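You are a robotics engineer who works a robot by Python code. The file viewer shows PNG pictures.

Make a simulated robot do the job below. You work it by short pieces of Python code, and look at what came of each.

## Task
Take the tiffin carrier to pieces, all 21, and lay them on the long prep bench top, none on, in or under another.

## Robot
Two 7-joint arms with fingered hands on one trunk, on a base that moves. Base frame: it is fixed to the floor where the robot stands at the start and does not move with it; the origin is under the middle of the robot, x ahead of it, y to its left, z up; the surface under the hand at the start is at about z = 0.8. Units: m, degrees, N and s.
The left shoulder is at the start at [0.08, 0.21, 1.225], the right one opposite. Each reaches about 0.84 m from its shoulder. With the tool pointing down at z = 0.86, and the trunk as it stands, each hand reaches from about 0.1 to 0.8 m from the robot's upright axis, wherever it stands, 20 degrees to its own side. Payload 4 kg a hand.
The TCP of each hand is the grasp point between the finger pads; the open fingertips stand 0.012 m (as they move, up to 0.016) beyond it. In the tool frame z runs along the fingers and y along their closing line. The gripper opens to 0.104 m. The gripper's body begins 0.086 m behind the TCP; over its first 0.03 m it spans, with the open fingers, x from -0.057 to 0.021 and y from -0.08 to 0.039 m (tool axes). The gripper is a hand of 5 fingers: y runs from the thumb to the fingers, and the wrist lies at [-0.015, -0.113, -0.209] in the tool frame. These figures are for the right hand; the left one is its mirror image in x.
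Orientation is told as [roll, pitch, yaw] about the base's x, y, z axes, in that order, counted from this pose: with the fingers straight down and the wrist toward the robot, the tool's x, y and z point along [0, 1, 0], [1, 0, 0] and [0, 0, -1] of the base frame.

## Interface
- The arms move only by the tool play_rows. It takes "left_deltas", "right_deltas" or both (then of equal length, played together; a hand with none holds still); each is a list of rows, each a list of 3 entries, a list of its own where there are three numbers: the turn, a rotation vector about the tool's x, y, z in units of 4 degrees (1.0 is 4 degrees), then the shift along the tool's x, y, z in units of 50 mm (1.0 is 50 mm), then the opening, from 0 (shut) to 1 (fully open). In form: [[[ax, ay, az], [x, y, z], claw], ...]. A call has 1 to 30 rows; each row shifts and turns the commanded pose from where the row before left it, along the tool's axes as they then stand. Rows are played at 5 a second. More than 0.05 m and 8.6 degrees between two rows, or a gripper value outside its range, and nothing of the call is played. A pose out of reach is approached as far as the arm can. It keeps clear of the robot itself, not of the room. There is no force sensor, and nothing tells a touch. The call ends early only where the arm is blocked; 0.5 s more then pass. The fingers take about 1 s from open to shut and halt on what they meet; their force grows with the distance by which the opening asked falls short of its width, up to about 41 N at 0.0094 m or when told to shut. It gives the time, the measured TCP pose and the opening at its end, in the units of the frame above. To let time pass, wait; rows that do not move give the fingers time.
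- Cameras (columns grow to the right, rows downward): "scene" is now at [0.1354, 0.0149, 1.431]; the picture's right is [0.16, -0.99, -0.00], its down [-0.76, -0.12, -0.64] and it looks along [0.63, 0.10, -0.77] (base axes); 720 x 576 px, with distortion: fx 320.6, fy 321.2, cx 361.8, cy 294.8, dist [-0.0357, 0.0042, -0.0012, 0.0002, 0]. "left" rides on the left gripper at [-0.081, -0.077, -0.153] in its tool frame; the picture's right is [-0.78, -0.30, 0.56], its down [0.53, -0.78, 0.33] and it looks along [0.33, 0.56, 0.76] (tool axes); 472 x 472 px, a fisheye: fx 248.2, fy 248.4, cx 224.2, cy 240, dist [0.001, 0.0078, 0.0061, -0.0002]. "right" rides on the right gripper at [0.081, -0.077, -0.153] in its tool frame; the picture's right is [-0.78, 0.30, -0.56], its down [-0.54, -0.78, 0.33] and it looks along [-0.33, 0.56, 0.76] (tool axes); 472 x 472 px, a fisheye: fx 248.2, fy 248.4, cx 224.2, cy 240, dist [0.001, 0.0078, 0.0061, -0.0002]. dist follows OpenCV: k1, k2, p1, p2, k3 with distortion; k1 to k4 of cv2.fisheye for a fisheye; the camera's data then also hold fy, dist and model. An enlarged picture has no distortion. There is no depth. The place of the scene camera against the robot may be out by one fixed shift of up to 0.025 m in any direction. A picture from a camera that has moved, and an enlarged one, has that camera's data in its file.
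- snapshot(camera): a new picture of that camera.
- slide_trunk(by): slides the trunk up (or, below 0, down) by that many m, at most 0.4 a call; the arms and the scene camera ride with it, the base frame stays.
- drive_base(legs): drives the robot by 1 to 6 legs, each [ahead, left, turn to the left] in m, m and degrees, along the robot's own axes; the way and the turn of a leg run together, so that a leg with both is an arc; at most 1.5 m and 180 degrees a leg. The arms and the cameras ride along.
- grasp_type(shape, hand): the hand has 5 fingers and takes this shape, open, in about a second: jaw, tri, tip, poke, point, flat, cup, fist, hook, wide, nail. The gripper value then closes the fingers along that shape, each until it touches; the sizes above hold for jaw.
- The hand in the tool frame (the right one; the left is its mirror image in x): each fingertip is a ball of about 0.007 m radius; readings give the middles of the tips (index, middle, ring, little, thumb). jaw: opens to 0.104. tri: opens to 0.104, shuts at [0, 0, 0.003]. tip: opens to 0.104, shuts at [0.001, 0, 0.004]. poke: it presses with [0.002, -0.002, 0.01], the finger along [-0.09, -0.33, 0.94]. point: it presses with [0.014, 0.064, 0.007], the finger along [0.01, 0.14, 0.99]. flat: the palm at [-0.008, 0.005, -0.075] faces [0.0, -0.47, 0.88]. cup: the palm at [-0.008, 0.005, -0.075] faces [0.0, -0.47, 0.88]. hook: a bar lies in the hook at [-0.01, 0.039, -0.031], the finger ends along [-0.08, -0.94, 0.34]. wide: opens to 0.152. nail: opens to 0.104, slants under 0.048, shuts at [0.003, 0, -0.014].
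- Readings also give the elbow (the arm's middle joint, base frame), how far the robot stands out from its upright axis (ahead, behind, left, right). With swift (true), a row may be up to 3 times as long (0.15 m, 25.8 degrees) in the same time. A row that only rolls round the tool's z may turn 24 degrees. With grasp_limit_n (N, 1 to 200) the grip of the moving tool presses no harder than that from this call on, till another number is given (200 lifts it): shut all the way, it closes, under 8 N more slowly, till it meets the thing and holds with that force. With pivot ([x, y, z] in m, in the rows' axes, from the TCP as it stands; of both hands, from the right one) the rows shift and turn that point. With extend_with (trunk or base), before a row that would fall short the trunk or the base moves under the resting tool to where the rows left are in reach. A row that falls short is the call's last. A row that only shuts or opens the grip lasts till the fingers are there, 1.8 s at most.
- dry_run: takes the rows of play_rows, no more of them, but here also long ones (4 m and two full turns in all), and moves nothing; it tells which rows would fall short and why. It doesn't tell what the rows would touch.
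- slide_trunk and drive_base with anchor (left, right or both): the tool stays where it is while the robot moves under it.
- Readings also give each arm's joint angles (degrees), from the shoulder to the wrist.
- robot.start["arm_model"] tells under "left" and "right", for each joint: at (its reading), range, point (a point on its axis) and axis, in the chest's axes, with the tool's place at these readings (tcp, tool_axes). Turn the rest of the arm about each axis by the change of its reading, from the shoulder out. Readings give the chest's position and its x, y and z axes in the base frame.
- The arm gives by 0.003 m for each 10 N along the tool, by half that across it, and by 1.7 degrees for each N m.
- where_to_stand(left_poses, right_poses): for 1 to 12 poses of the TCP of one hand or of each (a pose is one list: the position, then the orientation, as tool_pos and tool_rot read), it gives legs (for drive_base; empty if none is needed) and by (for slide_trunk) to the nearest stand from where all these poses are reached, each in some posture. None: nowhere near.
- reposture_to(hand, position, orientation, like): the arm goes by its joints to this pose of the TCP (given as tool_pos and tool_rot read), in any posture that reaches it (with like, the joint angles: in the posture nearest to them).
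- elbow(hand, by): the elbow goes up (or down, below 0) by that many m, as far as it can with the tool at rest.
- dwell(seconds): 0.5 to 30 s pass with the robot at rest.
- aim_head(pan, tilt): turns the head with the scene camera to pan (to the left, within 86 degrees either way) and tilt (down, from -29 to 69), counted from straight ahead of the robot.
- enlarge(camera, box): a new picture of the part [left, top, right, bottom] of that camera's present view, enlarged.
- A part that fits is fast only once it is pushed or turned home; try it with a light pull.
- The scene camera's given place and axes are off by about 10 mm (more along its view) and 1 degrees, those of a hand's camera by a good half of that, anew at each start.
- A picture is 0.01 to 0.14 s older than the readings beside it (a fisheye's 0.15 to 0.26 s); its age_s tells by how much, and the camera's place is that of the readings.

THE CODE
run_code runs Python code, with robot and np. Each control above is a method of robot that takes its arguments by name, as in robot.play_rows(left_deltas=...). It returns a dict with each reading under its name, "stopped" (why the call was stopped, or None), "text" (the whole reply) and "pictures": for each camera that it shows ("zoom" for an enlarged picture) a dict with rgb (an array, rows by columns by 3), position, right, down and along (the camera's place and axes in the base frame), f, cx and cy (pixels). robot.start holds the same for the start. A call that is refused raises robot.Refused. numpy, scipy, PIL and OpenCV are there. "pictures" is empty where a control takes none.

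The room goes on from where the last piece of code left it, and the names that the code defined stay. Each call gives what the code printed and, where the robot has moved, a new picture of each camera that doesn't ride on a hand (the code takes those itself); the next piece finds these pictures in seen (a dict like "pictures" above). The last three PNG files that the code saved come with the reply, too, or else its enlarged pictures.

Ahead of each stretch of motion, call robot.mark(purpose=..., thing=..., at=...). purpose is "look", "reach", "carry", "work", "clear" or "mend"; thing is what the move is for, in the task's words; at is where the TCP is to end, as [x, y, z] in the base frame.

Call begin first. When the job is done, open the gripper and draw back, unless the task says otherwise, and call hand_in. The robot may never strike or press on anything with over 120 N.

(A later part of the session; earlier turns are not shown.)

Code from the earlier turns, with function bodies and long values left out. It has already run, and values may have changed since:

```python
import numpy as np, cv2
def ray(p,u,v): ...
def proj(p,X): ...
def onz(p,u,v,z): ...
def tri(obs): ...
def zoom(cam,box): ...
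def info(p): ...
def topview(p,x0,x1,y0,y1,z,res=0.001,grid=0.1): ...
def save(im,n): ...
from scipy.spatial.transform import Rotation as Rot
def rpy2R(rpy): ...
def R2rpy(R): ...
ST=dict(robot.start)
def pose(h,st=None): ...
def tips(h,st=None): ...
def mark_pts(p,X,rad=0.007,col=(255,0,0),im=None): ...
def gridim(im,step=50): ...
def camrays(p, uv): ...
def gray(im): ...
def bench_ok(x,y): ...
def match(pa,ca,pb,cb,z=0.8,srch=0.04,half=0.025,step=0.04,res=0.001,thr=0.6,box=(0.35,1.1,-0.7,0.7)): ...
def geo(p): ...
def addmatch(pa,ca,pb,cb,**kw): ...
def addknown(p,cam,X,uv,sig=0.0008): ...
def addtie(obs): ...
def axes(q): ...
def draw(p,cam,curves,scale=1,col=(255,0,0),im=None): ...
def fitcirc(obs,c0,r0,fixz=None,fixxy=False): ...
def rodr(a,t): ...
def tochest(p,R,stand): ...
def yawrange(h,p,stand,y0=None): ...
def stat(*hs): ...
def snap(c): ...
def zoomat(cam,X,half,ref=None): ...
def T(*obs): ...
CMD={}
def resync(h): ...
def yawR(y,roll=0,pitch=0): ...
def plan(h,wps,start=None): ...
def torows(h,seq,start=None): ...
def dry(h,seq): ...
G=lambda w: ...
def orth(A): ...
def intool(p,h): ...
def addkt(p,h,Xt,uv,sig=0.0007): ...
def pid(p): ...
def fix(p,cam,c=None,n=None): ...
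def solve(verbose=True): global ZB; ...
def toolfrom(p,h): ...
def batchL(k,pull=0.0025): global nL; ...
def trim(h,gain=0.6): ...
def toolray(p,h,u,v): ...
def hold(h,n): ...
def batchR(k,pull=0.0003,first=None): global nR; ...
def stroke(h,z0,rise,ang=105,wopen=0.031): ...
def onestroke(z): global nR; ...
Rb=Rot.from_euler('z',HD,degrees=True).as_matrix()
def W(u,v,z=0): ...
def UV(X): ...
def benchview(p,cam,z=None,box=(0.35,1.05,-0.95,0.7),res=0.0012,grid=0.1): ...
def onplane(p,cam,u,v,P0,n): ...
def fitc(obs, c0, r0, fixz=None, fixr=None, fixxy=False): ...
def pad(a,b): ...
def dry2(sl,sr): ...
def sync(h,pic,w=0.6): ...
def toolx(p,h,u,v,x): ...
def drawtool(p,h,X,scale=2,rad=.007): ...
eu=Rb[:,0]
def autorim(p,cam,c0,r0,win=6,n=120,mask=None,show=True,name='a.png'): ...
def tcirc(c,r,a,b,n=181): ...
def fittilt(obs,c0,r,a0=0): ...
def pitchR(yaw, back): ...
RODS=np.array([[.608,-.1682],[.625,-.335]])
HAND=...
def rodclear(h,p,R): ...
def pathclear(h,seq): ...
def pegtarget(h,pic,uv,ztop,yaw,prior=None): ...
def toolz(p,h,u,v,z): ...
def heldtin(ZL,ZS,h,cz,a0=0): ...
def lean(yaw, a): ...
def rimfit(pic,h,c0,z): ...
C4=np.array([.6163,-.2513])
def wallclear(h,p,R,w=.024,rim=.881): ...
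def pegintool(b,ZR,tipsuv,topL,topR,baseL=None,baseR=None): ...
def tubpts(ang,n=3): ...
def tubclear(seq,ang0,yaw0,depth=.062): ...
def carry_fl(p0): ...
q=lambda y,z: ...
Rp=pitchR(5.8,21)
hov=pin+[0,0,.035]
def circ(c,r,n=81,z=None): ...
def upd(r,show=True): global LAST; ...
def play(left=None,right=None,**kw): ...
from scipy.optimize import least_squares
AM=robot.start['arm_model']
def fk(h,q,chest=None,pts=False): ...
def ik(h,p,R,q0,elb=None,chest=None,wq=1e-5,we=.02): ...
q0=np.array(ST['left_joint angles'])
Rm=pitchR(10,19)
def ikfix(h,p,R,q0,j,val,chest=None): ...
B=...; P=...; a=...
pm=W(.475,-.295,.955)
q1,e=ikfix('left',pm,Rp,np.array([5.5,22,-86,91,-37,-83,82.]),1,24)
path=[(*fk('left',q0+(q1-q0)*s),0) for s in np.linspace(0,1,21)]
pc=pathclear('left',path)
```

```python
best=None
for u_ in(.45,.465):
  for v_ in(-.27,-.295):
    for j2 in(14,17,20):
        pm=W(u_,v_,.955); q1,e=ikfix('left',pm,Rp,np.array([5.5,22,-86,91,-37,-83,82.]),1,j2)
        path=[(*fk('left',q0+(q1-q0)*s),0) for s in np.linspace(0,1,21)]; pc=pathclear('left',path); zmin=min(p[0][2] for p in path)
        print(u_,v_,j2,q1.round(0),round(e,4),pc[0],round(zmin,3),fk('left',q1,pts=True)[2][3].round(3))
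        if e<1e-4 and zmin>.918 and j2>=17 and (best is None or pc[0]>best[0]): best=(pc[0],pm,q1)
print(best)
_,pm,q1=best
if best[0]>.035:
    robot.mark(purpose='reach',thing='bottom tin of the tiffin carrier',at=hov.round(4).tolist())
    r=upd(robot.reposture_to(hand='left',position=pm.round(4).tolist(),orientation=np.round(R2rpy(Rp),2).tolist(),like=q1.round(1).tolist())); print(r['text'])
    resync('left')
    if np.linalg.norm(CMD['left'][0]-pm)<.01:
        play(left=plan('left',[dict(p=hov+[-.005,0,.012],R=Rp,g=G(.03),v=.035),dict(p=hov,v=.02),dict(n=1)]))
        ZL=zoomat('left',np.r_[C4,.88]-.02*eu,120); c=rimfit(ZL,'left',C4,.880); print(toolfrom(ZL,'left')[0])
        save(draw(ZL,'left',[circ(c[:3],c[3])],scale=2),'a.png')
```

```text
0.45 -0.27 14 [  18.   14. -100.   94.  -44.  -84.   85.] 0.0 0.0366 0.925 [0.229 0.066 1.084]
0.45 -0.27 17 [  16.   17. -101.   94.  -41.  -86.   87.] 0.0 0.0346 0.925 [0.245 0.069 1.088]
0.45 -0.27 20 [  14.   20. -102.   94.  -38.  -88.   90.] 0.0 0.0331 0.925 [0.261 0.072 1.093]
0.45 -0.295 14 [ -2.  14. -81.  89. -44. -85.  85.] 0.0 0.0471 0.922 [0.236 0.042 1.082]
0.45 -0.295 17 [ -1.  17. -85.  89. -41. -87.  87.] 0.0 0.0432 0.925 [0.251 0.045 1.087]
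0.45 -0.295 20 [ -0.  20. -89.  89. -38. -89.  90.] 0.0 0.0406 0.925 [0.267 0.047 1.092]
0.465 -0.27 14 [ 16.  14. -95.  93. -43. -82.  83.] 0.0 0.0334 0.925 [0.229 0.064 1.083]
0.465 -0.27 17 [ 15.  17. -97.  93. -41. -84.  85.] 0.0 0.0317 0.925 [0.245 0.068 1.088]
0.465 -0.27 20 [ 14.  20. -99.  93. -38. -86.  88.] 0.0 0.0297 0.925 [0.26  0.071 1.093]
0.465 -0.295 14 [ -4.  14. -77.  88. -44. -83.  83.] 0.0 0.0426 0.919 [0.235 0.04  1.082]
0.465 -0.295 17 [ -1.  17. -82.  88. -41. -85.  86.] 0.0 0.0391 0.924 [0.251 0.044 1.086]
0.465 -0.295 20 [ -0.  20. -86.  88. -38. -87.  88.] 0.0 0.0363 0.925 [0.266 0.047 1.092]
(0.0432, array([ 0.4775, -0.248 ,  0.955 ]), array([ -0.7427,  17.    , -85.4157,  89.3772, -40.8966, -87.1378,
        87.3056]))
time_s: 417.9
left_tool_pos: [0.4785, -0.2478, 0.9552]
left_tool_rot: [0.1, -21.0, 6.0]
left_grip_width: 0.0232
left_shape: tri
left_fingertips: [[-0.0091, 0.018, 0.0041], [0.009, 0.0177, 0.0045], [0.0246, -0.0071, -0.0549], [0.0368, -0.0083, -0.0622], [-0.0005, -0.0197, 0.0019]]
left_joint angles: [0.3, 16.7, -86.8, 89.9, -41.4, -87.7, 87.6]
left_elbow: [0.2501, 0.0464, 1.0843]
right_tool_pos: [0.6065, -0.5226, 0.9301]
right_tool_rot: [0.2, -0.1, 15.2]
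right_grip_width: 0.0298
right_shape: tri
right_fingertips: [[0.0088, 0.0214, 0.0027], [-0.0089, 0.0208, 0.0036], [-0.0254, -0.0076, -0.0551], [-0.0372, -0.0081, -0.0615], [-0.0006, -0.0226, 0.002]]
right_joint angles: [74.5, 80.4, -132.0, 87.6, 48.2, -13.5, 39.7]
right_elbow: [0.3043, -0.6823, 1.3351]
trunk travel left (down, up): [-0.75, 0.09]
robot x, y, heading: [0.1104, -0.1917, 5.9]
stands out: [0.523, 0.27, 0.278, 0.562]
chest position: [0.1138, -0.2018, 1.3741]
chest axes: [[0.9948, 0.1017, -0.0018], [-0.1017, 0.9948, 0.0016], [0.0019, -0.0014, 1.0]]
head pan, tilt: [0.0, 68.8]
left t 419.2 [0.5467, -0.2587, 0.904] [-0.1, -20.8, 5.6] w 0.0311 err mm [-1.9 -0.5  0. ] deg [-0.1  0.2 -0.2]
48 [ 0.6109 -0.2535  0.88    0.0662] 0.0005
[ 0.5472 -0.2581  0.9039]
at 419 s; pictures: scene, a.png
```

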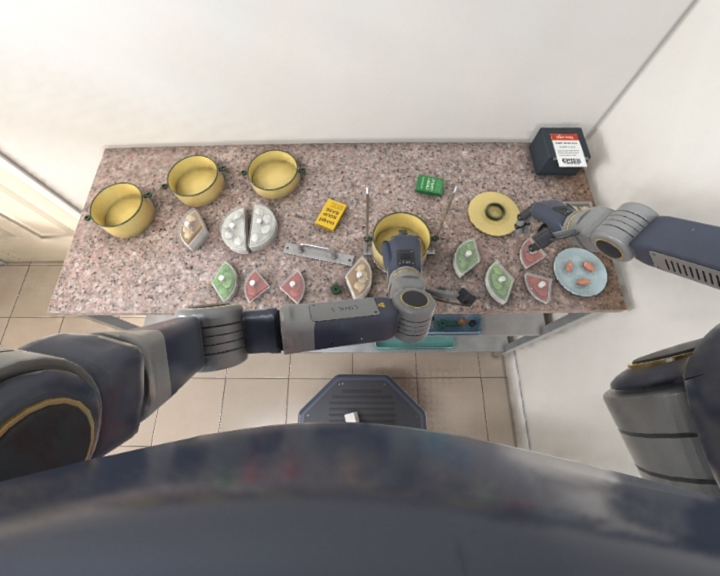

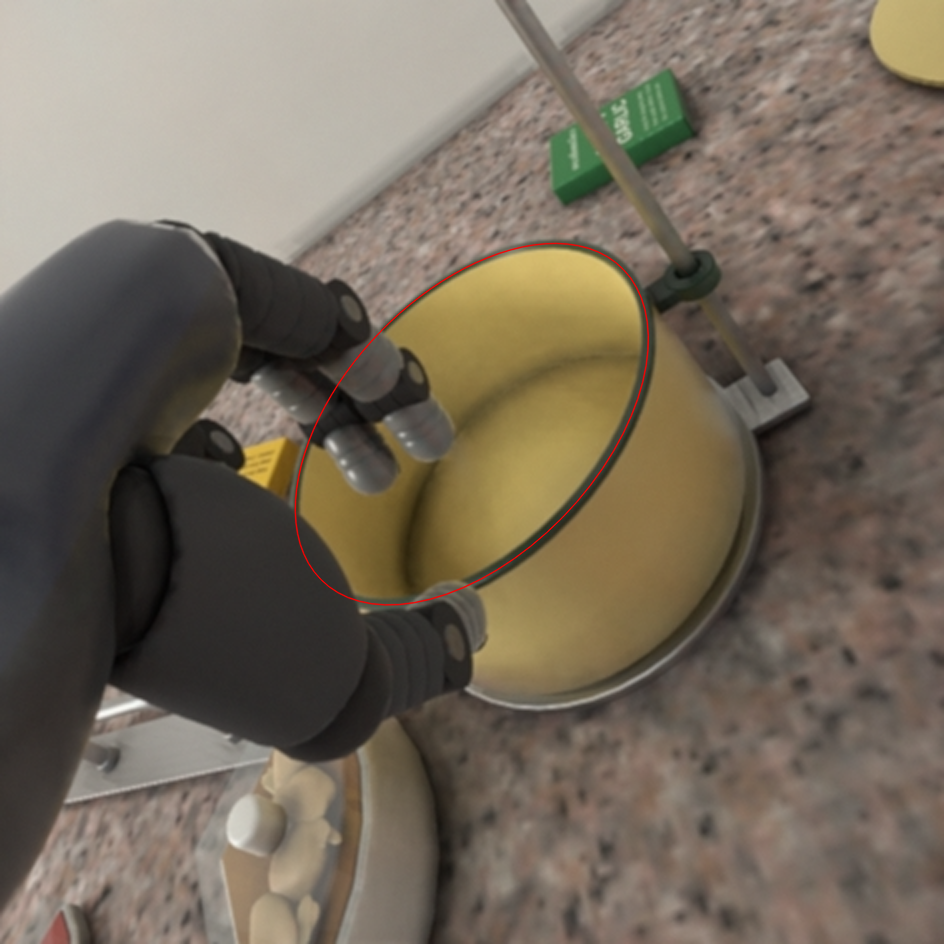

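```python
for z in(.875,.876,.877,.878): rimfit(ZL,'left',C4,z)
ZR=zoomat('right',np.r_[C4,.88],70)
for z in(.875,.877,.879): rimfit(ZR,'right',C4,z)
print(ST['left_fingertips'])
save(draw(ZR,'right',[circ([*C4,.877],.0686)],scale=2),'a.png')
```

```text
50 [ 0.6171 -0.2502  0.875   0.0685] 0.0004
49 [ 0.6159 -0.2509  0.876   0.068 ] 0.0004
50 [ 0.6146 -0.2516  0.877   0.0675] 0.0005
49 [ 0.6134 -0.2522  0.878   0.0671] 0.0005
64 [ 0.6167 -0.2498  0.875   0.0693] 0.0012
66 [ 0.6157 -0.2519  0.877   0.0686] 0.0011
64 [ 0.6146 -0.2538  0.879   0.068 ] 0.0012
[[-0.0093, 0.0218, 0.0047], [0.0089, 0.0216, 0.0037], [0.0246, -0.0071, -0.0549], [0.0368, -0.0083, -0.0622], [-0.0004, -0.022, 0.003]]
at 419 s; pictures: a.png
```

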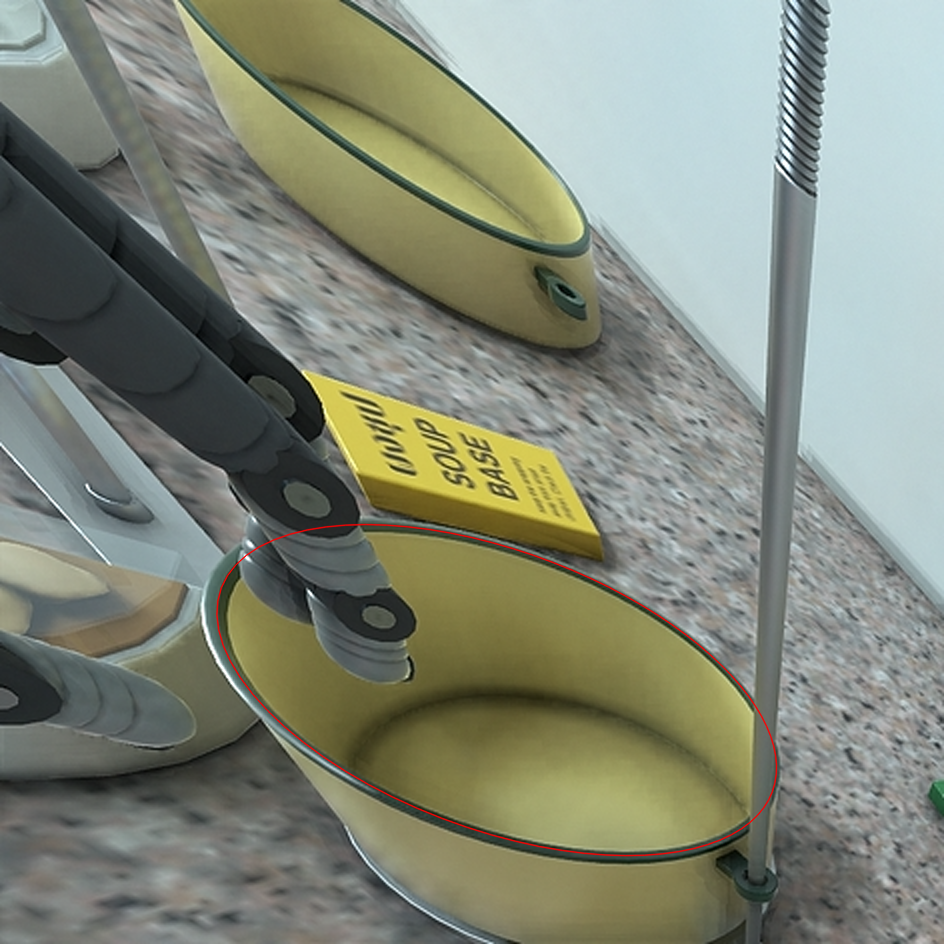

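```python
sync('left',ZL)
pin=np.array([.616,-.251,.865])-.068*eu; R30=pitchR(5.8,30)
s1=plan('left',[dict(p=pin+[0,0,.012],R=Rp,v=.016),dict(p=pin,v=.007),dict(n=1)])
st=[pin,Rp,0.]
s2=plan('left',[dict(p=pin+[0,0,.005]-.0015*eu,R=R30,w=3)],start=st)
top=np.r_[s2[-1][0][:2],1.145]
s3=plan('left',[dict(p=np.r_[top[:2],1.07],v=.03),dict(p=top,v=.03),dict(p=W(.47,.30,1.02),R=pitchR(40,30),v=.048),dict(p=W(.465,.36,.87),R=pitchR(42,30),v=.04)],start=s2[-1])
d=dry('left',s1+[s2[-1]]+[s3[i] for i in (3,6,9,13,17,23,len(s3)-1)])
if 'every row' in d['text']:
    robot.mark(purpose='reach',thing='bottom tin of the tiffin carrier',at=pin.round(4).tolist())
    play(left=s1+plan('left',[dict(g=G(.012)),dict(g=0)],start=s1[-1]),grasp_limit_n=32); print(ST['left_fingertips'])
    robot.mark(purpose='carry',thing='bottom tin of the tiffin carrier',at=W(.465,.36,.863).round(4).tolist())
    play(left=s2+[s2[-1]]); print(ST['left_fingertips'])
    ZL=zoomat('left',np.r_[C4,.88]-.02*eu,130); ZS=zoomat('scene',np.r_[C4,.90],60); ZR=zoomat('right',np.r_[C4,.86],80)
    save(cv2.resize(ZL['rgb'],None,fx=2,fy=2),'a.png'); save(ZS['rgb'],'b.png'); save(cv2.resize(ZR['rgb'],None,fx=2,fy=2),'c.png')
```

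```text
every row is in reach
left fingertips at the last pose, as now bent (base frame): [[0.45, 0.412, 0.877], [0.438, 0.425, 0.877], [0.386, 0.401, 0.913], [0.375, 0.407, 0.919], [0.415, 0.393, 0.856]]
left t 422.5 [0.5495, -0.2584, 0.8647] [-0.1, -21.0, 5.6] w 0.0001 err mm [ 1.2 -0.5 -0.3] deg [-0.1 -0.  -0.2]
[[-0.0089, 0.0057, 0.0043], [0.0082, 0.006, 0.0029], [0.025, -0.0077, -0.0604], [0.0357, -0.0082, -0.0664], [-0.0008, -0.0074, 0.0021]]
left t 423.8 [0.5469, -0.2593, 0.868] [0.0, -29.6, 5.7] w 0.0001 err mm [ 0.  -1.3 -2. ] deg [-0.   0.4 -0.1]
[[-0.0096, 0.0059, 0.0033], [0.0082, 0.0062, 0.0036], [0.0255, -0.0052, -0.0658], [0.0365, -0.0041, -0.0708], [-0.0008, -0.0074, 0.0021]]
at 424 s; pictures: scene, a.png, b.png, c.png
```

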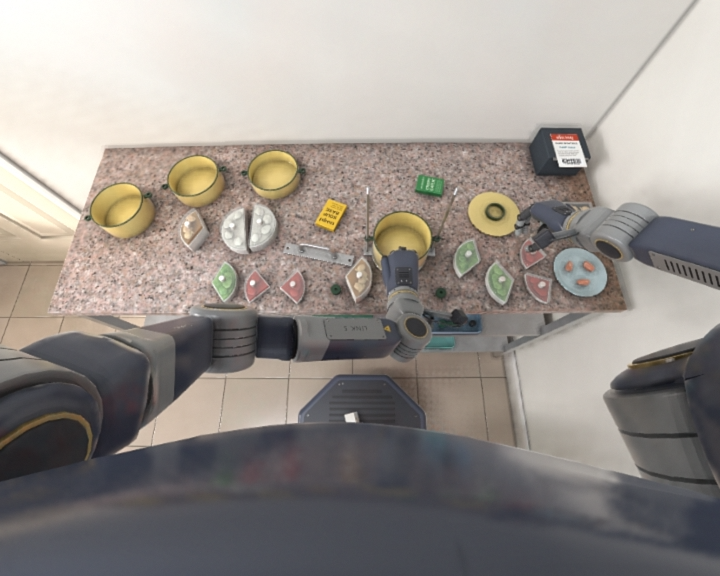

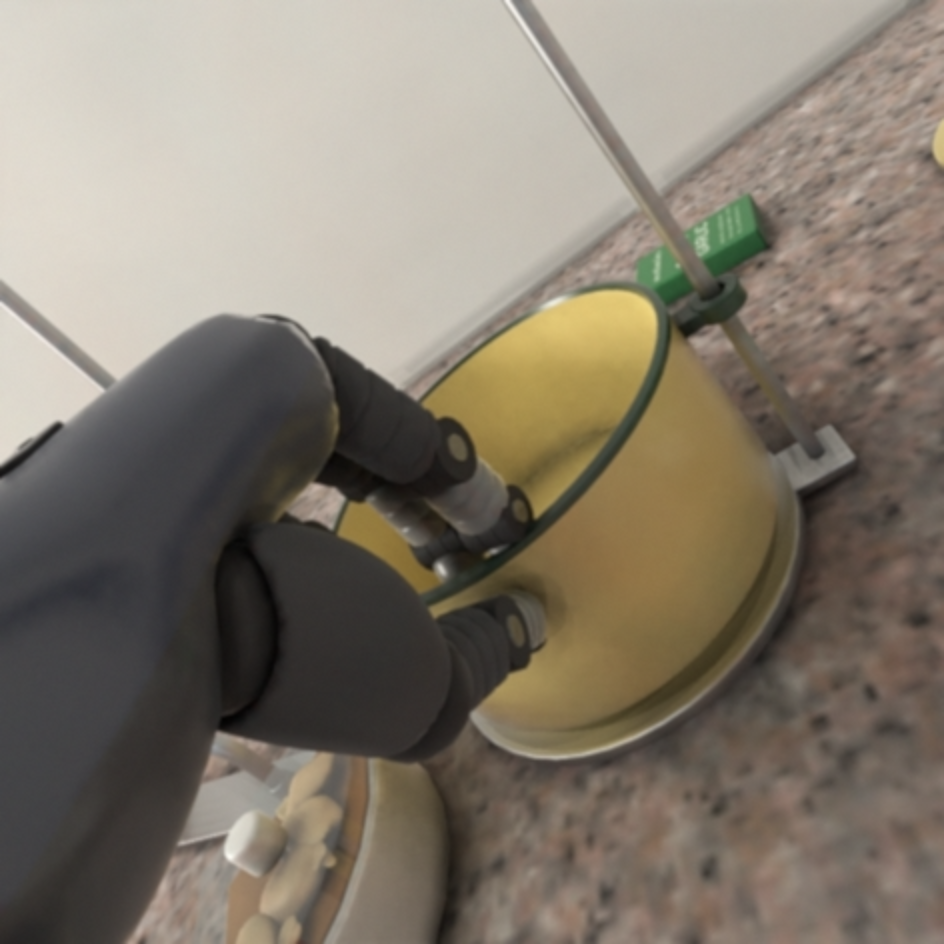

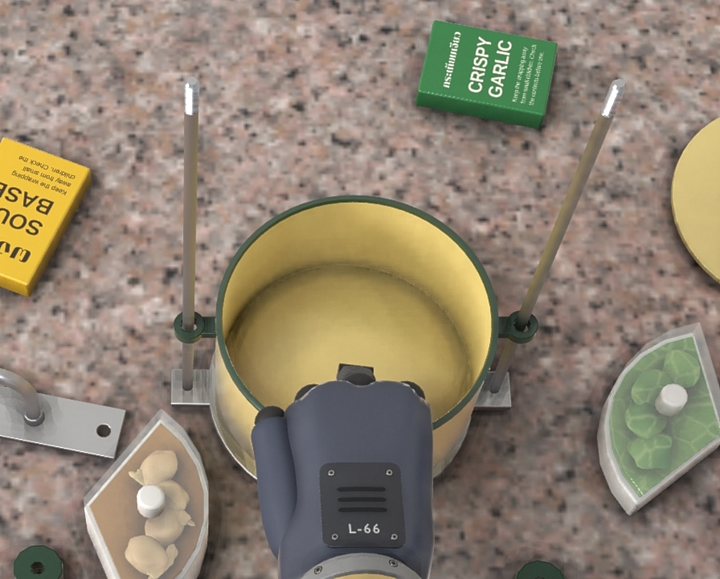

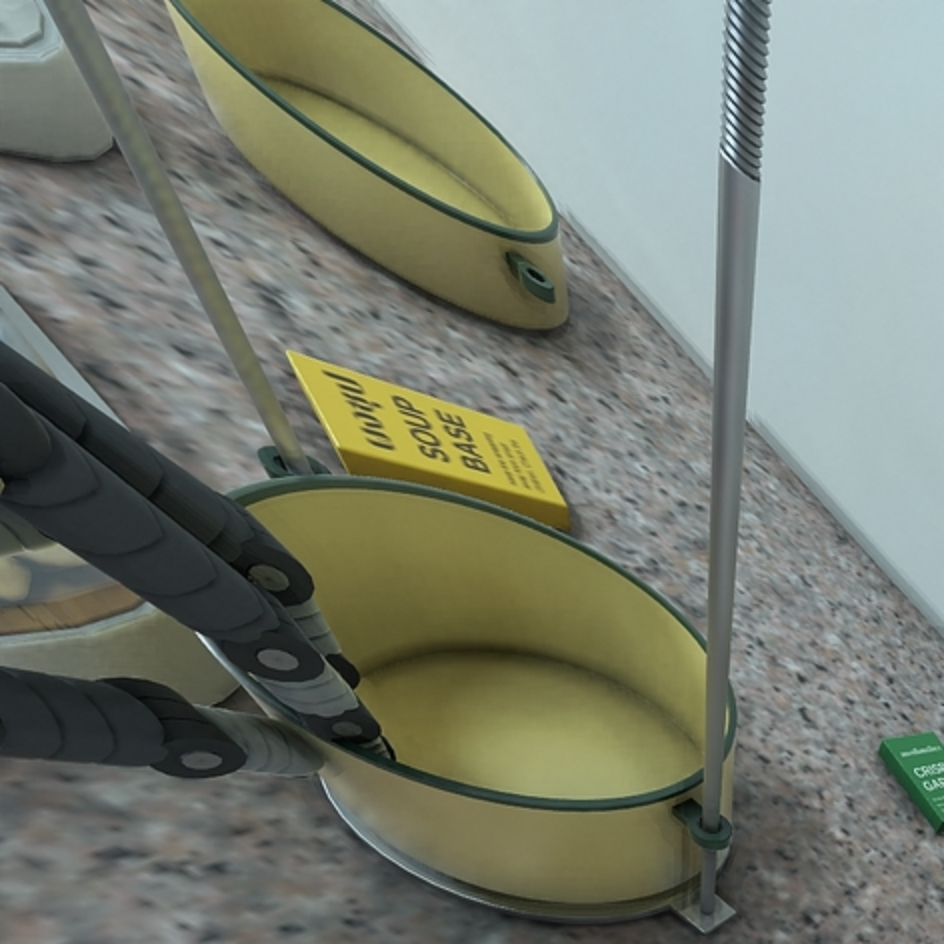

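```python
c=CMD['left'][0].copy()
play(left=plan('left',[dict(p=np.r_[c[:2],.88],v=.01),dict(p=np.r_[c[:2],.975],v=.016)])); print(ST['left_fingertips'])
ZL=zoomat('left',np.r_[C4,.95]-.02*eu,170); ZS=zoomat('scene',np.r_[C4,.94],64); ZR=zoomat('right',np.r_[C4,.90],120)
cur=[np.array([[*r_,.8045],[*r_,1.0585]]) for r_ in RODS]
save(cv2.resize(ZL['rgb'],None,fx=2,fy=2),'a.png'); save(draw(ZS,'scene',cur,scale=1.5),'b.png'); save(draw(ZR,'right',cur,scale=2),'c.png')
```

```text
left t 425.6 [0.5469, -0.2578, 0.9747] [0.0, -29.6, 5.7] w 0.0001 err mm [ 0.   0.2 -0.3] deg [-0.   0.4 -0.1]
[[-0.0099, 0.0055, 0.0043], [0.0082, 0.0062, 0.0036], [0.0252, -0.0048, -0.0653], [0.0365, -0.0041, -0.0708], [-0.0008, -0.0074, 0.0021]]
at 426 s; pictures: scene, a.png, b.png, c.png
```

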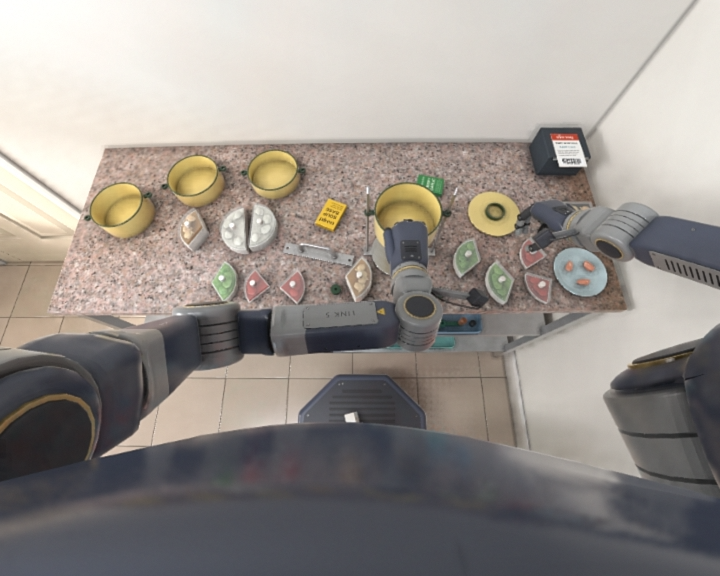

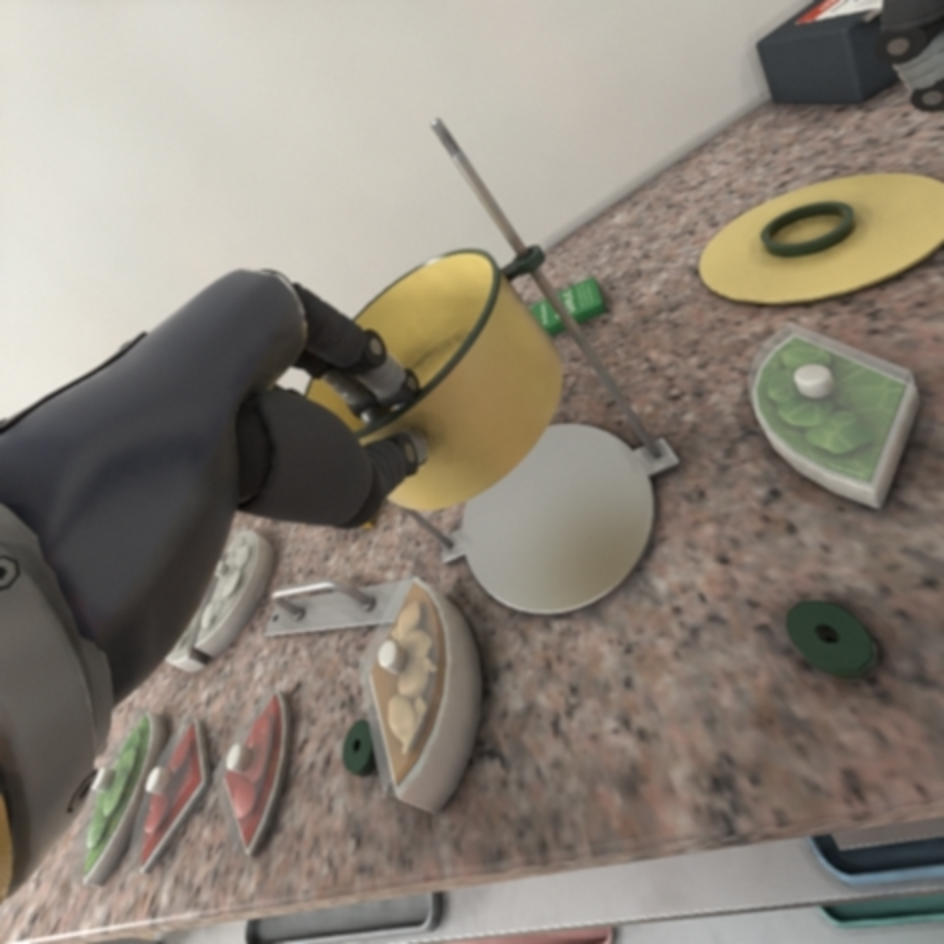

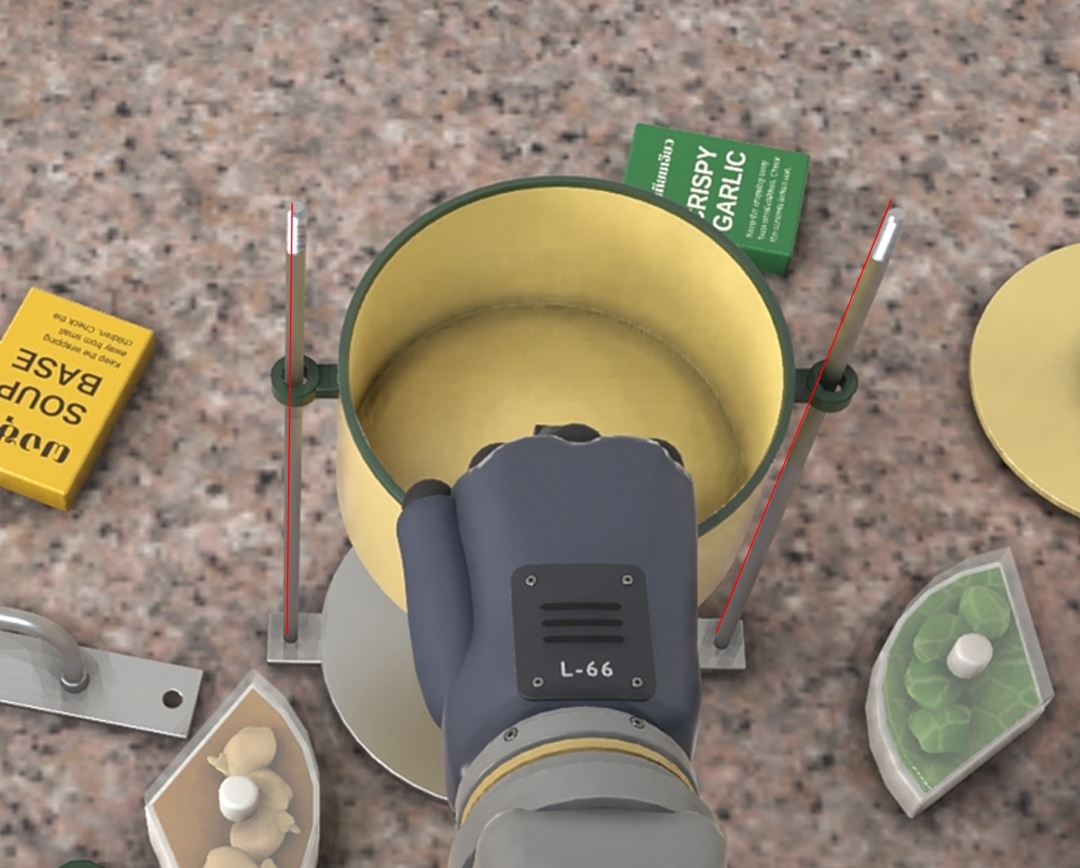

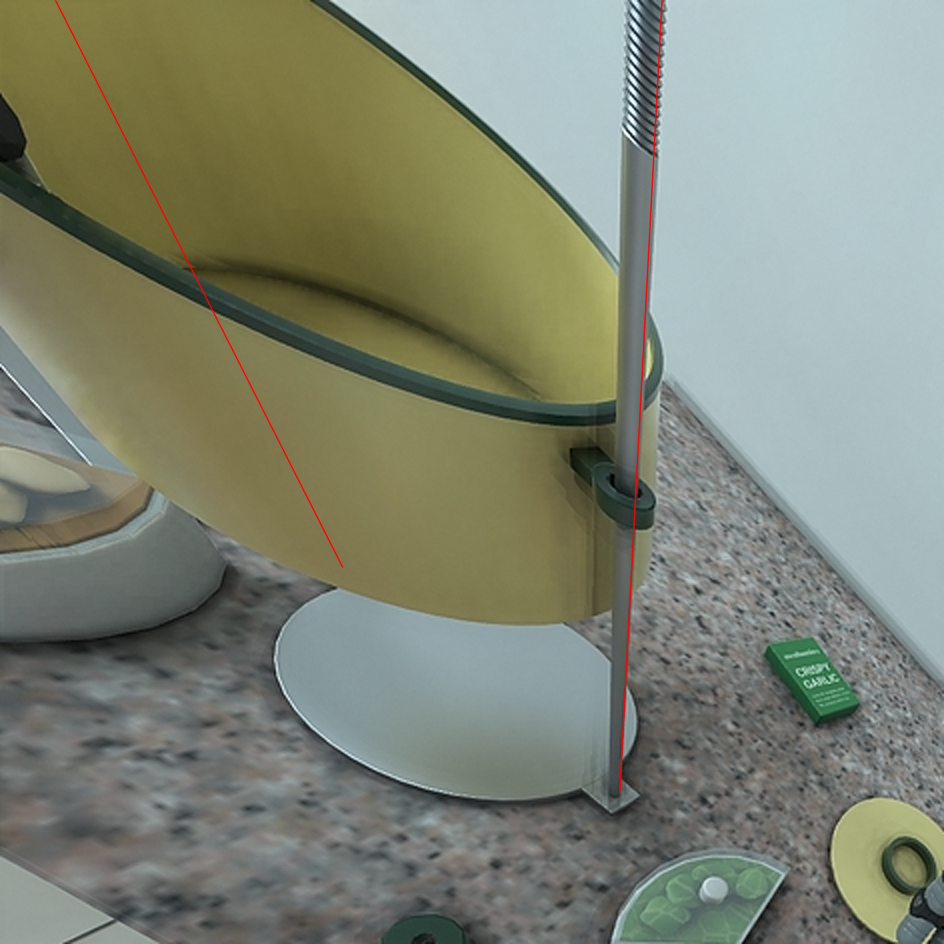

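```python
c=CMD['left'][0].copy(); tg=W(.47,.385,.863)
sq=plan('left',[dict(p=np.r_[c[:2],1.075],v=.017),dict(p=np.r_[c[:2],1.15],v=.03),dict(p=W(.51,-.28,1.158),v=.035),dict(p=W(.50,-.12,1.15),R=pitchR(12,30),v=.045),
   dict(p=W(.475,.31,1.0),R=pitchR(38,30),v=.048),dict(p=W(.47,.385,.93),R=pitchR(42,30),v=.04),dict(p=tg+[0,0,.014],v=.03),dict(p=tg,v=.007)])
print(len(sq)); ok=play(left=sq); print(ST['left_fingertips'],ST['left_elbow'])
ct=tg+.068*np.array([np.cos(np.radians(42)),np.sin(np.radians(42)),0]); print(UV(ct))
ZL=zoomat('left',ct,150); ZS=zoomat('scene',ct,60)
save(cv2.resize(ZL['rgb'],None,fx=2,fy=2),'a.png'); save(ZS['rgb'],'b.png')
```

```text
31
left t 433.2 [0.4301, 0.4321, 0.8608] [-0.3, -29.8, 41.9] w 0.0001 err mm [ 1.4  1.6 -2.2] deg [-0.3 -0.  -0.2]
[[-0.0081, 0.0059, 0.004], [0.0091, 0.0048, 0.0035], [0.0252, -0.0048, -0.0653], [0.0365, -0.0041, -0.0708], [0.0001, -0.0066, 0.0021]] [0.0942, 0.2691, 1.2311]
[0.5249 0.4252 0.863 ]
at 433 s; pictures: scene, a.png, b.png
```

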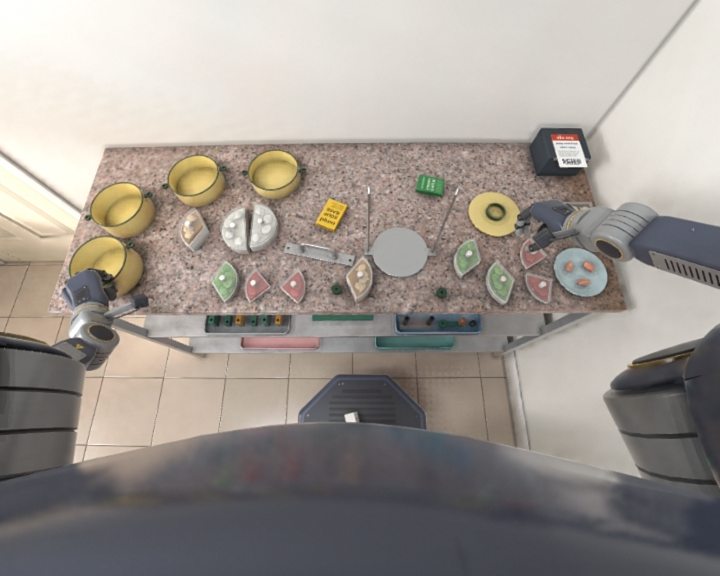

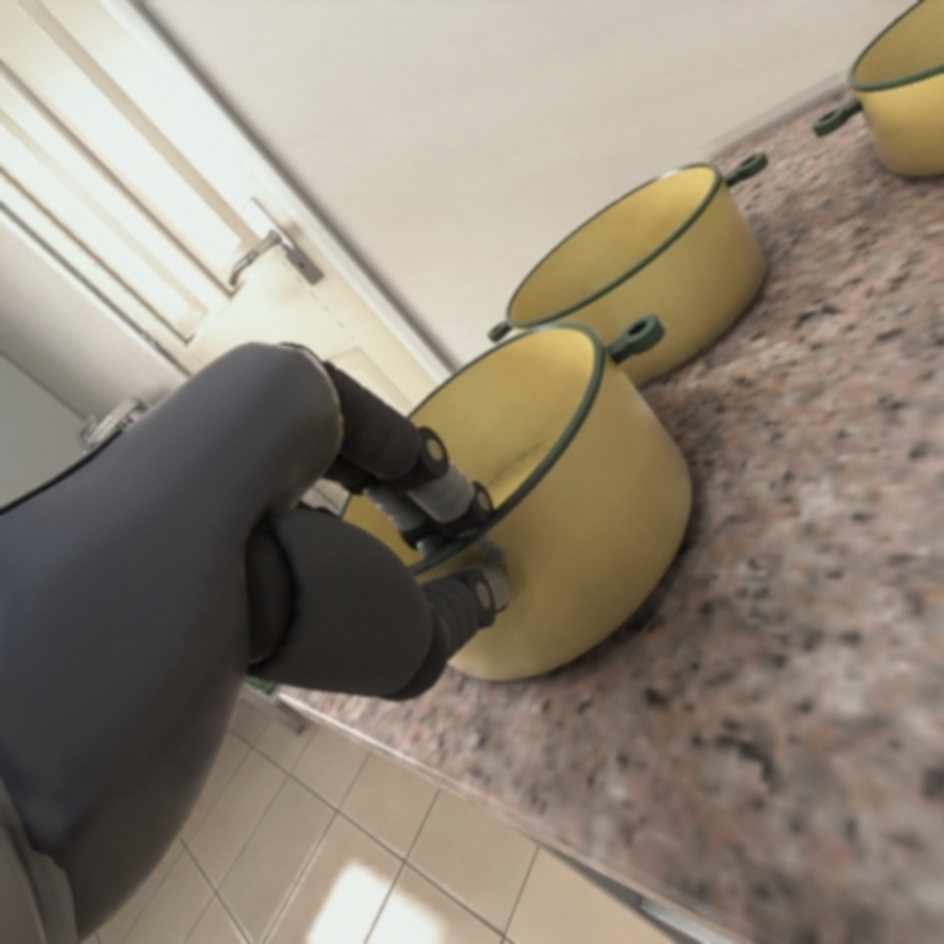

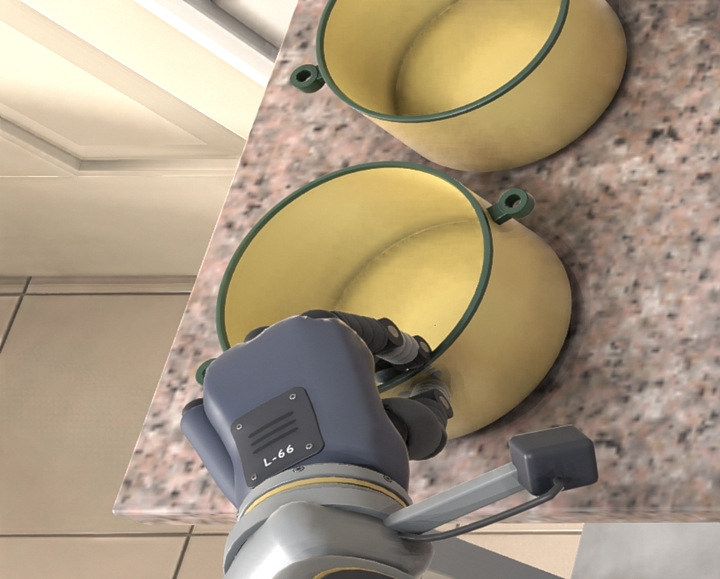

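```python
for z in(.872,.875): rimfit(ZL,'left',ct,z); rimfit(ZS,'scene',ct,z)
o=UV(np.array([.1104,-.1917,0])); RW=lambda x,y,z: W(o[0]+x,o[1]+y,z); RU=lambda X: UV(X)-o
print(o,RU(CMD['left'][0]),RU(CMD['right'][0]))
l1=plan('left',[dict(g=G(.012),n=2),dict(g=G(.03)),dict(dp=[0,0,.045],v=.025)])
l2=plan('left',[dict(p=RW(.27,.53,.925),R=pitchR(22,18),v=.045),dict(p=RW(.19,.43,.87),R=pitchR(-35,0),g=G(.06),v=.045),dict(p=RW(.17,.33,.77),R=yawR(-84),g=G(.08),v=.045)],start=l1[-1])
r2=plan('right',[dict(p=RW(.42,-.33,.96),yaw=30,v=.04),dict(p=RW(.22,-.34,.93),yaw=62,v=.04),dict(p=RW(.16,-.33,.77),yaw=96,v=.03)])
print(len(l1),len(l2),len(r2)); dry('left',l1+l2); dry('right',r2)
print(ST['left_joint angles'],ST['right_joint angles'])
```

```text
22 [0.4828 0.4832 0.872  0.0702] 0.0008
84 [0.4809 0.4772 0.872  0.0689] 0.0011
22 [0.4795 0.4843 0.875  0.0754] 0.0004
86 [0.4797 0.4742 0.875  0.0686] 0.001
[ 0.0905 -0.2019  0.    ] [0.3795 0.5869 0.863 ] [ 0.4595 -0.3781  0.93  ]
5 17 14
left hand would fall short: row 7, 8, 9, 11, 12, 13, 14, 15, 16, 17, 18, 19, 20, 21, 22 (row 7: joint 1, 3 at its end (1 is at the shoulder); short by 0.026 m and 5.0 degrees; another posture of the arm reaches the last pose; with extend_with the robot looks for a place from which the rows are in reach)
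left fingertips at the last pose, as now bent (base frame): [[0.24, 0.148, 0.765], [0.257, 0.15, 0.766], [0.272, 0.16, 0.834], [0.283, 0.163, 0.84], [0.247, 0.161, 0.767]]
every row is in reach
right fingertips at the last pose, as now bent (base frame): [[0.293, -0.482, 0.766], [0.311, -0.481, 0.765], [0.329, -0.507, 0.824], [0.341, -0.507, 0.831], [0.306, -0.524, 0.766]]
[98.0, 58.2, -139.4, 62.0, -68.4, -36.1, 157.6] [74.4, 80.4, -132.2, 87.4, 48.3, -13.3, 39.6]
at 433 s; pictures: scene
```

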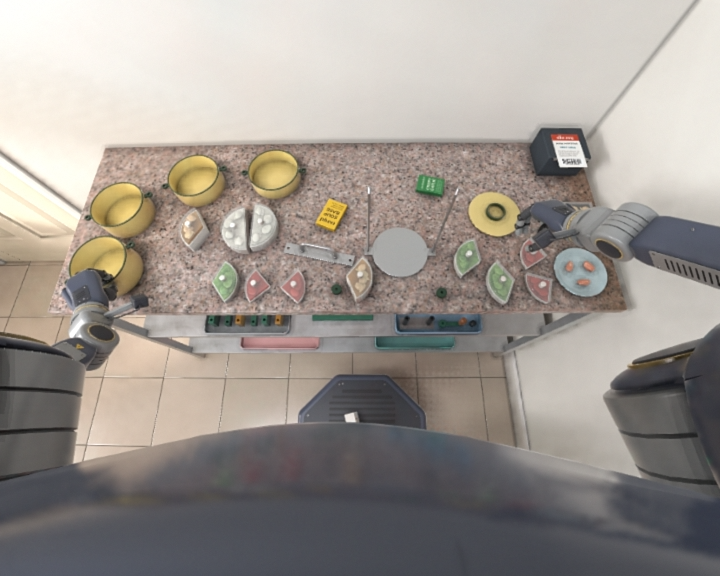

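```python
CA0=orth(np.array(ST['chest axes']).T); cp0=np.array(ST['chest position'])
chestz=lambda z:(np.r_[cp0[:2],z],CA0)
def frame(zv,yv):
    zv=np.array(zv,float); zv/=np.linalg.norm(zv); yv=np.array(yv,float); yv-=zv*(yv@zv); yv/=np.linalg.norm(yv); return Rb@np.c_[np.cross(yv,zv),yv,zv]
def family(h,p,R,cz,n=60,seed=0):
    rng=np.random.default_rng(seed); rg=np.array(AM[h]['range']); out=[]
    for i in range(n):
        q=rg[:,0]+(rg[:,1]-rg[:,0])*rng.uniform(.1,.9,7); q,e=ik(h,p,R,q,chest=chestz(cz))
        if e<1e-3:
            m=np.minimum(q-rg[:,0],rg[:,1]-q).min(); out.append((round(m),q.round(0),RU(fk(h,q,chestz(cz),True)[2][3]).round(2)))
    return sorted(out,key=lambda t:-t[0])
Rg=frame([-.5,0,-.866],[0,-1,0])
print('grasp'); [print(t) for t in family('left',RW(.075,.045,.225),Rg,.93)[:14]]
print('look'); [print(t) for t in family('left',RW(.16,.30,.76),frame([-.2,0,-1],[0,-1,0]),1.374)[:14]]
print('place'); [print(t) for t in family('left',W(.415,.27,.83),pitchR(40,90),1.15)[:14]];
```

```text
grasp
(40, array([  28.,  -10.,  -28.,   42.,   36.,  -67., -104.]), array([0.01, 0.18, 0.64]))
(40, array([-30.,  -8.,   6.,  42.,  57., -60., -97.]), array([0.02, 0.23, 0.64]))
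(40, array([ -44.,   -9.,   14.,   42., -119.,   58.,   85.]), array([0.03, 0.24, 0.64]))
(40, array([-44.,  -9.,  14.,  42.,  61., -58., -95.]), array([0.03, 0.24, 0.64]))
(40, array([ -58.,   -9.,   22.,   42., -113.,   56.,   86.]), array([0.04, 0.26, 0.64]))
(40, array([  20.,  -10.,  -24.,   42.,   39.,  -66., -102.]), array([0.01, 0.19, 0.64]))
(40, array([ -5.,  -8., -10.,  42.,  48., -63., -99.]), array([0.02, 0.21, 0.64]))
(40, array([-51.,  -9.,  18.,  42.,  64., -57., -95.]), array([0.03, 0.25, 0.64]))
(40, array([  52.,  -14.,  -36.,   42.,   23.,  -69., -109.]), array([0.02, 0.14, 0.64]))
(40, array([-45.,  -9.,  15.,  42.,  62., -58., -95.]), array([0.03, 0.24, 0.64]))
(40, array([-23.,  -8.,   1.,  42.,  54., -61., -97.]), array([0.02, 0.23, 0.64]))
(33, array([  -7.,   -8.,   -8.,   42., -131.,   62.,   81.]), array([0.02, 0.21, 0.64]))
(33, array([-74., -11.,  29.,  42.,  74., -53., -93.]), array([0.05, 0.27, 0.64]))
(30, array([   3.,   -9.,  -14.,   42., -134.,   64.,   80.]), array([0.01, 0.2 , 0.64]))
look
(31, array([ -54.,  -29.,   63.,   66.,   60.,  -84., -121.]), array([-0.02,  0.32,  1.11]))
(30, array([ -62.,  -36.,   57.,   66.,   72.,  -77., -118.]), array([-0.02,  0.36,  1.14]))
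(29, array([ -51.,  -26.,   66.,   66., -125.,   86.,   57.]), array([-0.02,  0.3 ,  1.11]))
(29, array([ -51.,  -26.,   66.,   66.,   55.,  -86., -123.]), array([-0.02,  0.3 ,  1.11]))
(26, array([ -66.,  -40.,   53.,   66., -101.,   71.,   63.]), array([-0.02,  0.38,  1.15]))
(25, array([ -68.,  -41.,   52.,   66.,   81.,  -70., -116.]), array([-0.01,  0.39,  1.15]))
(23, array([ -44.,  -19.,   71.,   66., -136.,   92.,   52.]), array([-0.01,  0.26,  1.09]))
(22, array([-72., -44.,  48.,  66., -92.,  66.,  64.]), array([-0.  ,  0.41,  1.17]))
(22, array([ -43.,  -18.,   71.,   66.,   42.,  -93., -128.]), array([-0.01,  0.26,  1.09]))
(21, array([-72., -45.,  48.,  66., -91.,  65.,  64.]), array([-0.  ,  0.41,  1.17]))
(19, array([  2.,  41., 128.,  66., 117.,  82.,  -3.]), array([0.29, 0.2 , 1.16]))
(15, array([ -81.,  -51.,   40.,   66.,  104.,  -56., -117.]), array([0.03, 0.44, 1.2 ]))
(15, array([ -81.,  -51.,   40.,   66.,  103.,  -56., -117.]), array([0.03, 0.44, 1.2 ]))
(14, array([   8.,   -2.,   47.,   66.,   14., -101., -143.]), array([0.06, 0.18, 1.07]))
place
(42, array([ 24., -16.,  27.,  70.,  -9.,  73.,  18.]), array([-0.01,  0.15,  0.87]))
(42, array([ -5., -22.,  39.,  70.,  10.,  73.,   7.]), array([-0.05,  0.2 ,  0.88]))
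(41, array([ 32., -15.,  23.,  70., -13.,  74.,  21.]), array([0.  , 0.15, 0.86]))
(41, array([ 40., -14.,  19.,  70., -16.,  74.,  23.]), array([0.01, 0.14, 0.86]))
(41, array([-12., -24.,  40.,  70.,  16.,  74.,   3.]), array([-0.06,  0.22,  0.88]))
(41, array([-10., -24.,  40.,  70.,  14.,  74.,   4.]), array([-0.06,  0.21,  0.88]))
(41, array([ -8., -23.,  40.,  70.,  13.,  74.,   5.]), array([-0.05,  0.21,  0.88]))
(40, array([ 44., -14.,  16.,  70., -18.,  75.,  24.]), array([0.02, 0.14, 0.86]))
(40, array([ 51., -13.,  12.,  70., -21.,  75.,  25.]), array([0.03, 0.13, 0.86]))
(40, array([ 48., -14.,  13.,  70., -20.,  75.,  25.]), array([0.02, 0.13, 0.86]))
(40, array([ 52., -13.,  11.,  70., -21.,  75.,  26.]), array([0.03, 0.13, 0.86]))
(40, array([ 51., -13.,  12.,  70., -21.,  75.,  25.]), array([0.03, 0.13, 0.86]))
(39, array([ 58., -13.,   7.,  70., -24.,  76.,  27.]), array([0.04, 0.13, 0.86]))
(39, array([ 65., -13.,   3.,  70., -26.,  76.,  28.]), array([0.04, 0.12, 0.86]))
at 433 s; pictures: none, as the robot has not moved
```

```python
l2=plan('left',[dict(p=RW(.30,.56,.93),R=pitchR(38,32),g=G(.05),v=.045)],start=l1[-1])
d=dry('left',l1+l2)
qa,e=ik('left',l2[-1][0],l2[-1][1],np.array(ST['left_joint angles'])); print(qa.round(0),e)
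Rl=frame([-.35,0,-.94],[0,-1,0]); pl=RW(.14,.25,.71)
def bodypts(h,q,chest=None):
    p,R,P=fk(h,q,chest,True); out=[]
    for a,b,r in HAND:
        a=np.array(a,float);b=np.array(b,float)
        if h=='left': a=a*[-1,1,1]; b=b*[-1,1,1]
        for s in(0,.5,1): out.append([*RU(p+R@(a+(b-a)*s)),r])
    for a,b in((P[1],P[3]),(P[3],P[5])):
        for s in np.linspace(0,1,7): out.append([*RU(a+(b-a)*s),.06])
    return np.array(out)
def benchclear(h,q,chest=None,top=.885):
    B=bodypts(h,q,chest); dx=np.maximum(.335-B[:,0],0); dz=np.maximum(B[:,2]-top,0); return (np.hypot(dx,dz)-B[:,3]).min()
for seed in([0,-5,-10,45,-130,70,70],[60,10,-60,45,-130,70,70],[80,15,-90,45,-130,70,70],[0,-5,-10,45,50,-70,-110],[80,15,-90,45,50,-70,-110]):
    q1,e=ik('left',pl,Rl,np.array(seed,float)); print(q1.round(0),round(e,4),RU(fk('left',q1,pts=True)[2][3]).round(2))
    print('   ',[(RU(fk('left',qa+(q1-qa)*s)[0]).round(2).tolist(),round(benchclear('left',qa+(q1-qa)*s),3)) for s in np.linspace(0,1,9)])
```

```text
left hand would fall short: row 7 (row 7: joint 1, 3 at its end (1 is at the shoulder); short by 0.04 m and 2.0 degrees; another posture of the arm reaches the last pose; with extend_with the robot looks for a place from which the rows are in reach)
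left fingertips at the last pose, as now bent (base frame): [[0.364, 0.393, 0.928], [0.353, 0.406, 0.929], [0.308, 0.392, 0.982], [0.298, 0.399, 0.986], [0.35, 0.393, 0.923]]
[ 104.   75. -144.   86.  -46.  -36.  138.] 0.05312651753931097
[ -28.   -4.   68.   52. -161.   90.   49.] 0.0001 [0.05 0.2  1.08]
    [([0.34, 0.57, 0.93], np.float64(0.026)), ([0.55, 0.46, 1.02], np.float64(0.114)), ([0.66, 0.35, 1.12], np.float64(0.204)), ([0.71, 0.28, 1.15], np.float64(0.231)), ([0.71, 0.25, 1.11], np.float64(0.199)), ([0.66, 0.22, 0.99], np.float64(0.088)), ([0.54, 0.19, 0.85], np.float64(-0.019)), ([0.35, 0.2, 0.74], np.float64(-0.04)), ([0.14, 0.25, 0.71], np.float64(0.049))]
[ 104.    4.  -64.   47. -161.   90.   49.] 0.0086 [0.06 0.21 1.08]
    [([0.34, 0.57, 0.93], np.float64(0.026)), ([0.4, 0.52, 0.91], np.float64(0.008)), ([0.42, 0.49, 0.89], np.float64(-0.009)), ([0.43, 0.48, 0.86], np.float64(-0.012)), ([0.41, 0.47, 0.82], np.float64(-0.019)), ([0.36, 0.45, 0.78], np.float64(-0.018)), ([0.3, 0.41, 0.73], np.float64(-0.016)), ([0.22, 0.34, 0.71], np.float64(0.034)), ([0.14, 0.25, 0.71], np.float64(0.04))]
[ 104.   30. -127.   52. -103.   69.   68.] 0.0 [0.02 0.36 1.12]
    [([0.34, 0.57, 0.93], np.float64(0.026)), ([0.35, 0.53, 0.88], np.float64(-0.009)), ([0.34, 0.48, 0.84], np.float64(-0.011)), ([0.33, 0.44, 0.8], np.float64(-0.017)), ([0.3, 0.4, 0.77], np.float64(-0.017)), ([0.27, 0.36, 0.74], np.float64(-0.002)), ([0.23, 0.32, 0.72], np.float64(0.028)), ([0.19, 0.28, 0.71], np.float64(0.055)), ([0.14, 0.25, 0.71], np.float64(0.049))]
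[  26.   -1.   20.   52.   12.  -91. -134.] 0.0 [0.06 0.19 1.08]
    [([0.34, 0.57, 0.93], np.float64(0.026)), ([0.46, 0.59, 1.0], np.float64(0.091)), ([0.51, 0.6, 1.04], np.float64(0.136)), ([0.51, 0.6, 1.03], np.float64(0.131)), ([0.47, 0.58, 0.97], np.float64(0.069)), ([0.42, 0.52, 0.89], np.float64(-0.011)), ([0.34, 0.44, 0.81], np.float64(-0.019)), ([0.24, 0.34, 0.74], np.float64(-0.011)), ([0.14, 0.25, 0.71], np.float64(0.049))]
[ 104.   30. -127.   52.   77.  -69. -112.] 0.0 [0.02 0.36 1.12]
    [([0.34, 0.57, 0.93], np.float64(0.026)), ([0.3, 0.6, 0.89], np.float64(0.003)), ([0.26, 0.61, 0.86], np.float64(0.016)), ([0.2, 0.59, 0.82], np.float64(0.053)), ([0.16, 0.55, 0.79], np.float64(0.083)), ([0.13, 0.49, 0.76], np.float64(0.081)), ([0.11, 0.42, 0.73], np.float64(0.066)), ([0.12, 0.34, 0.71], np.float64(0.055)), ([0.14, 0.25, 0.71], np.float64(0.049))]
at 433 s; pictures: scene
```

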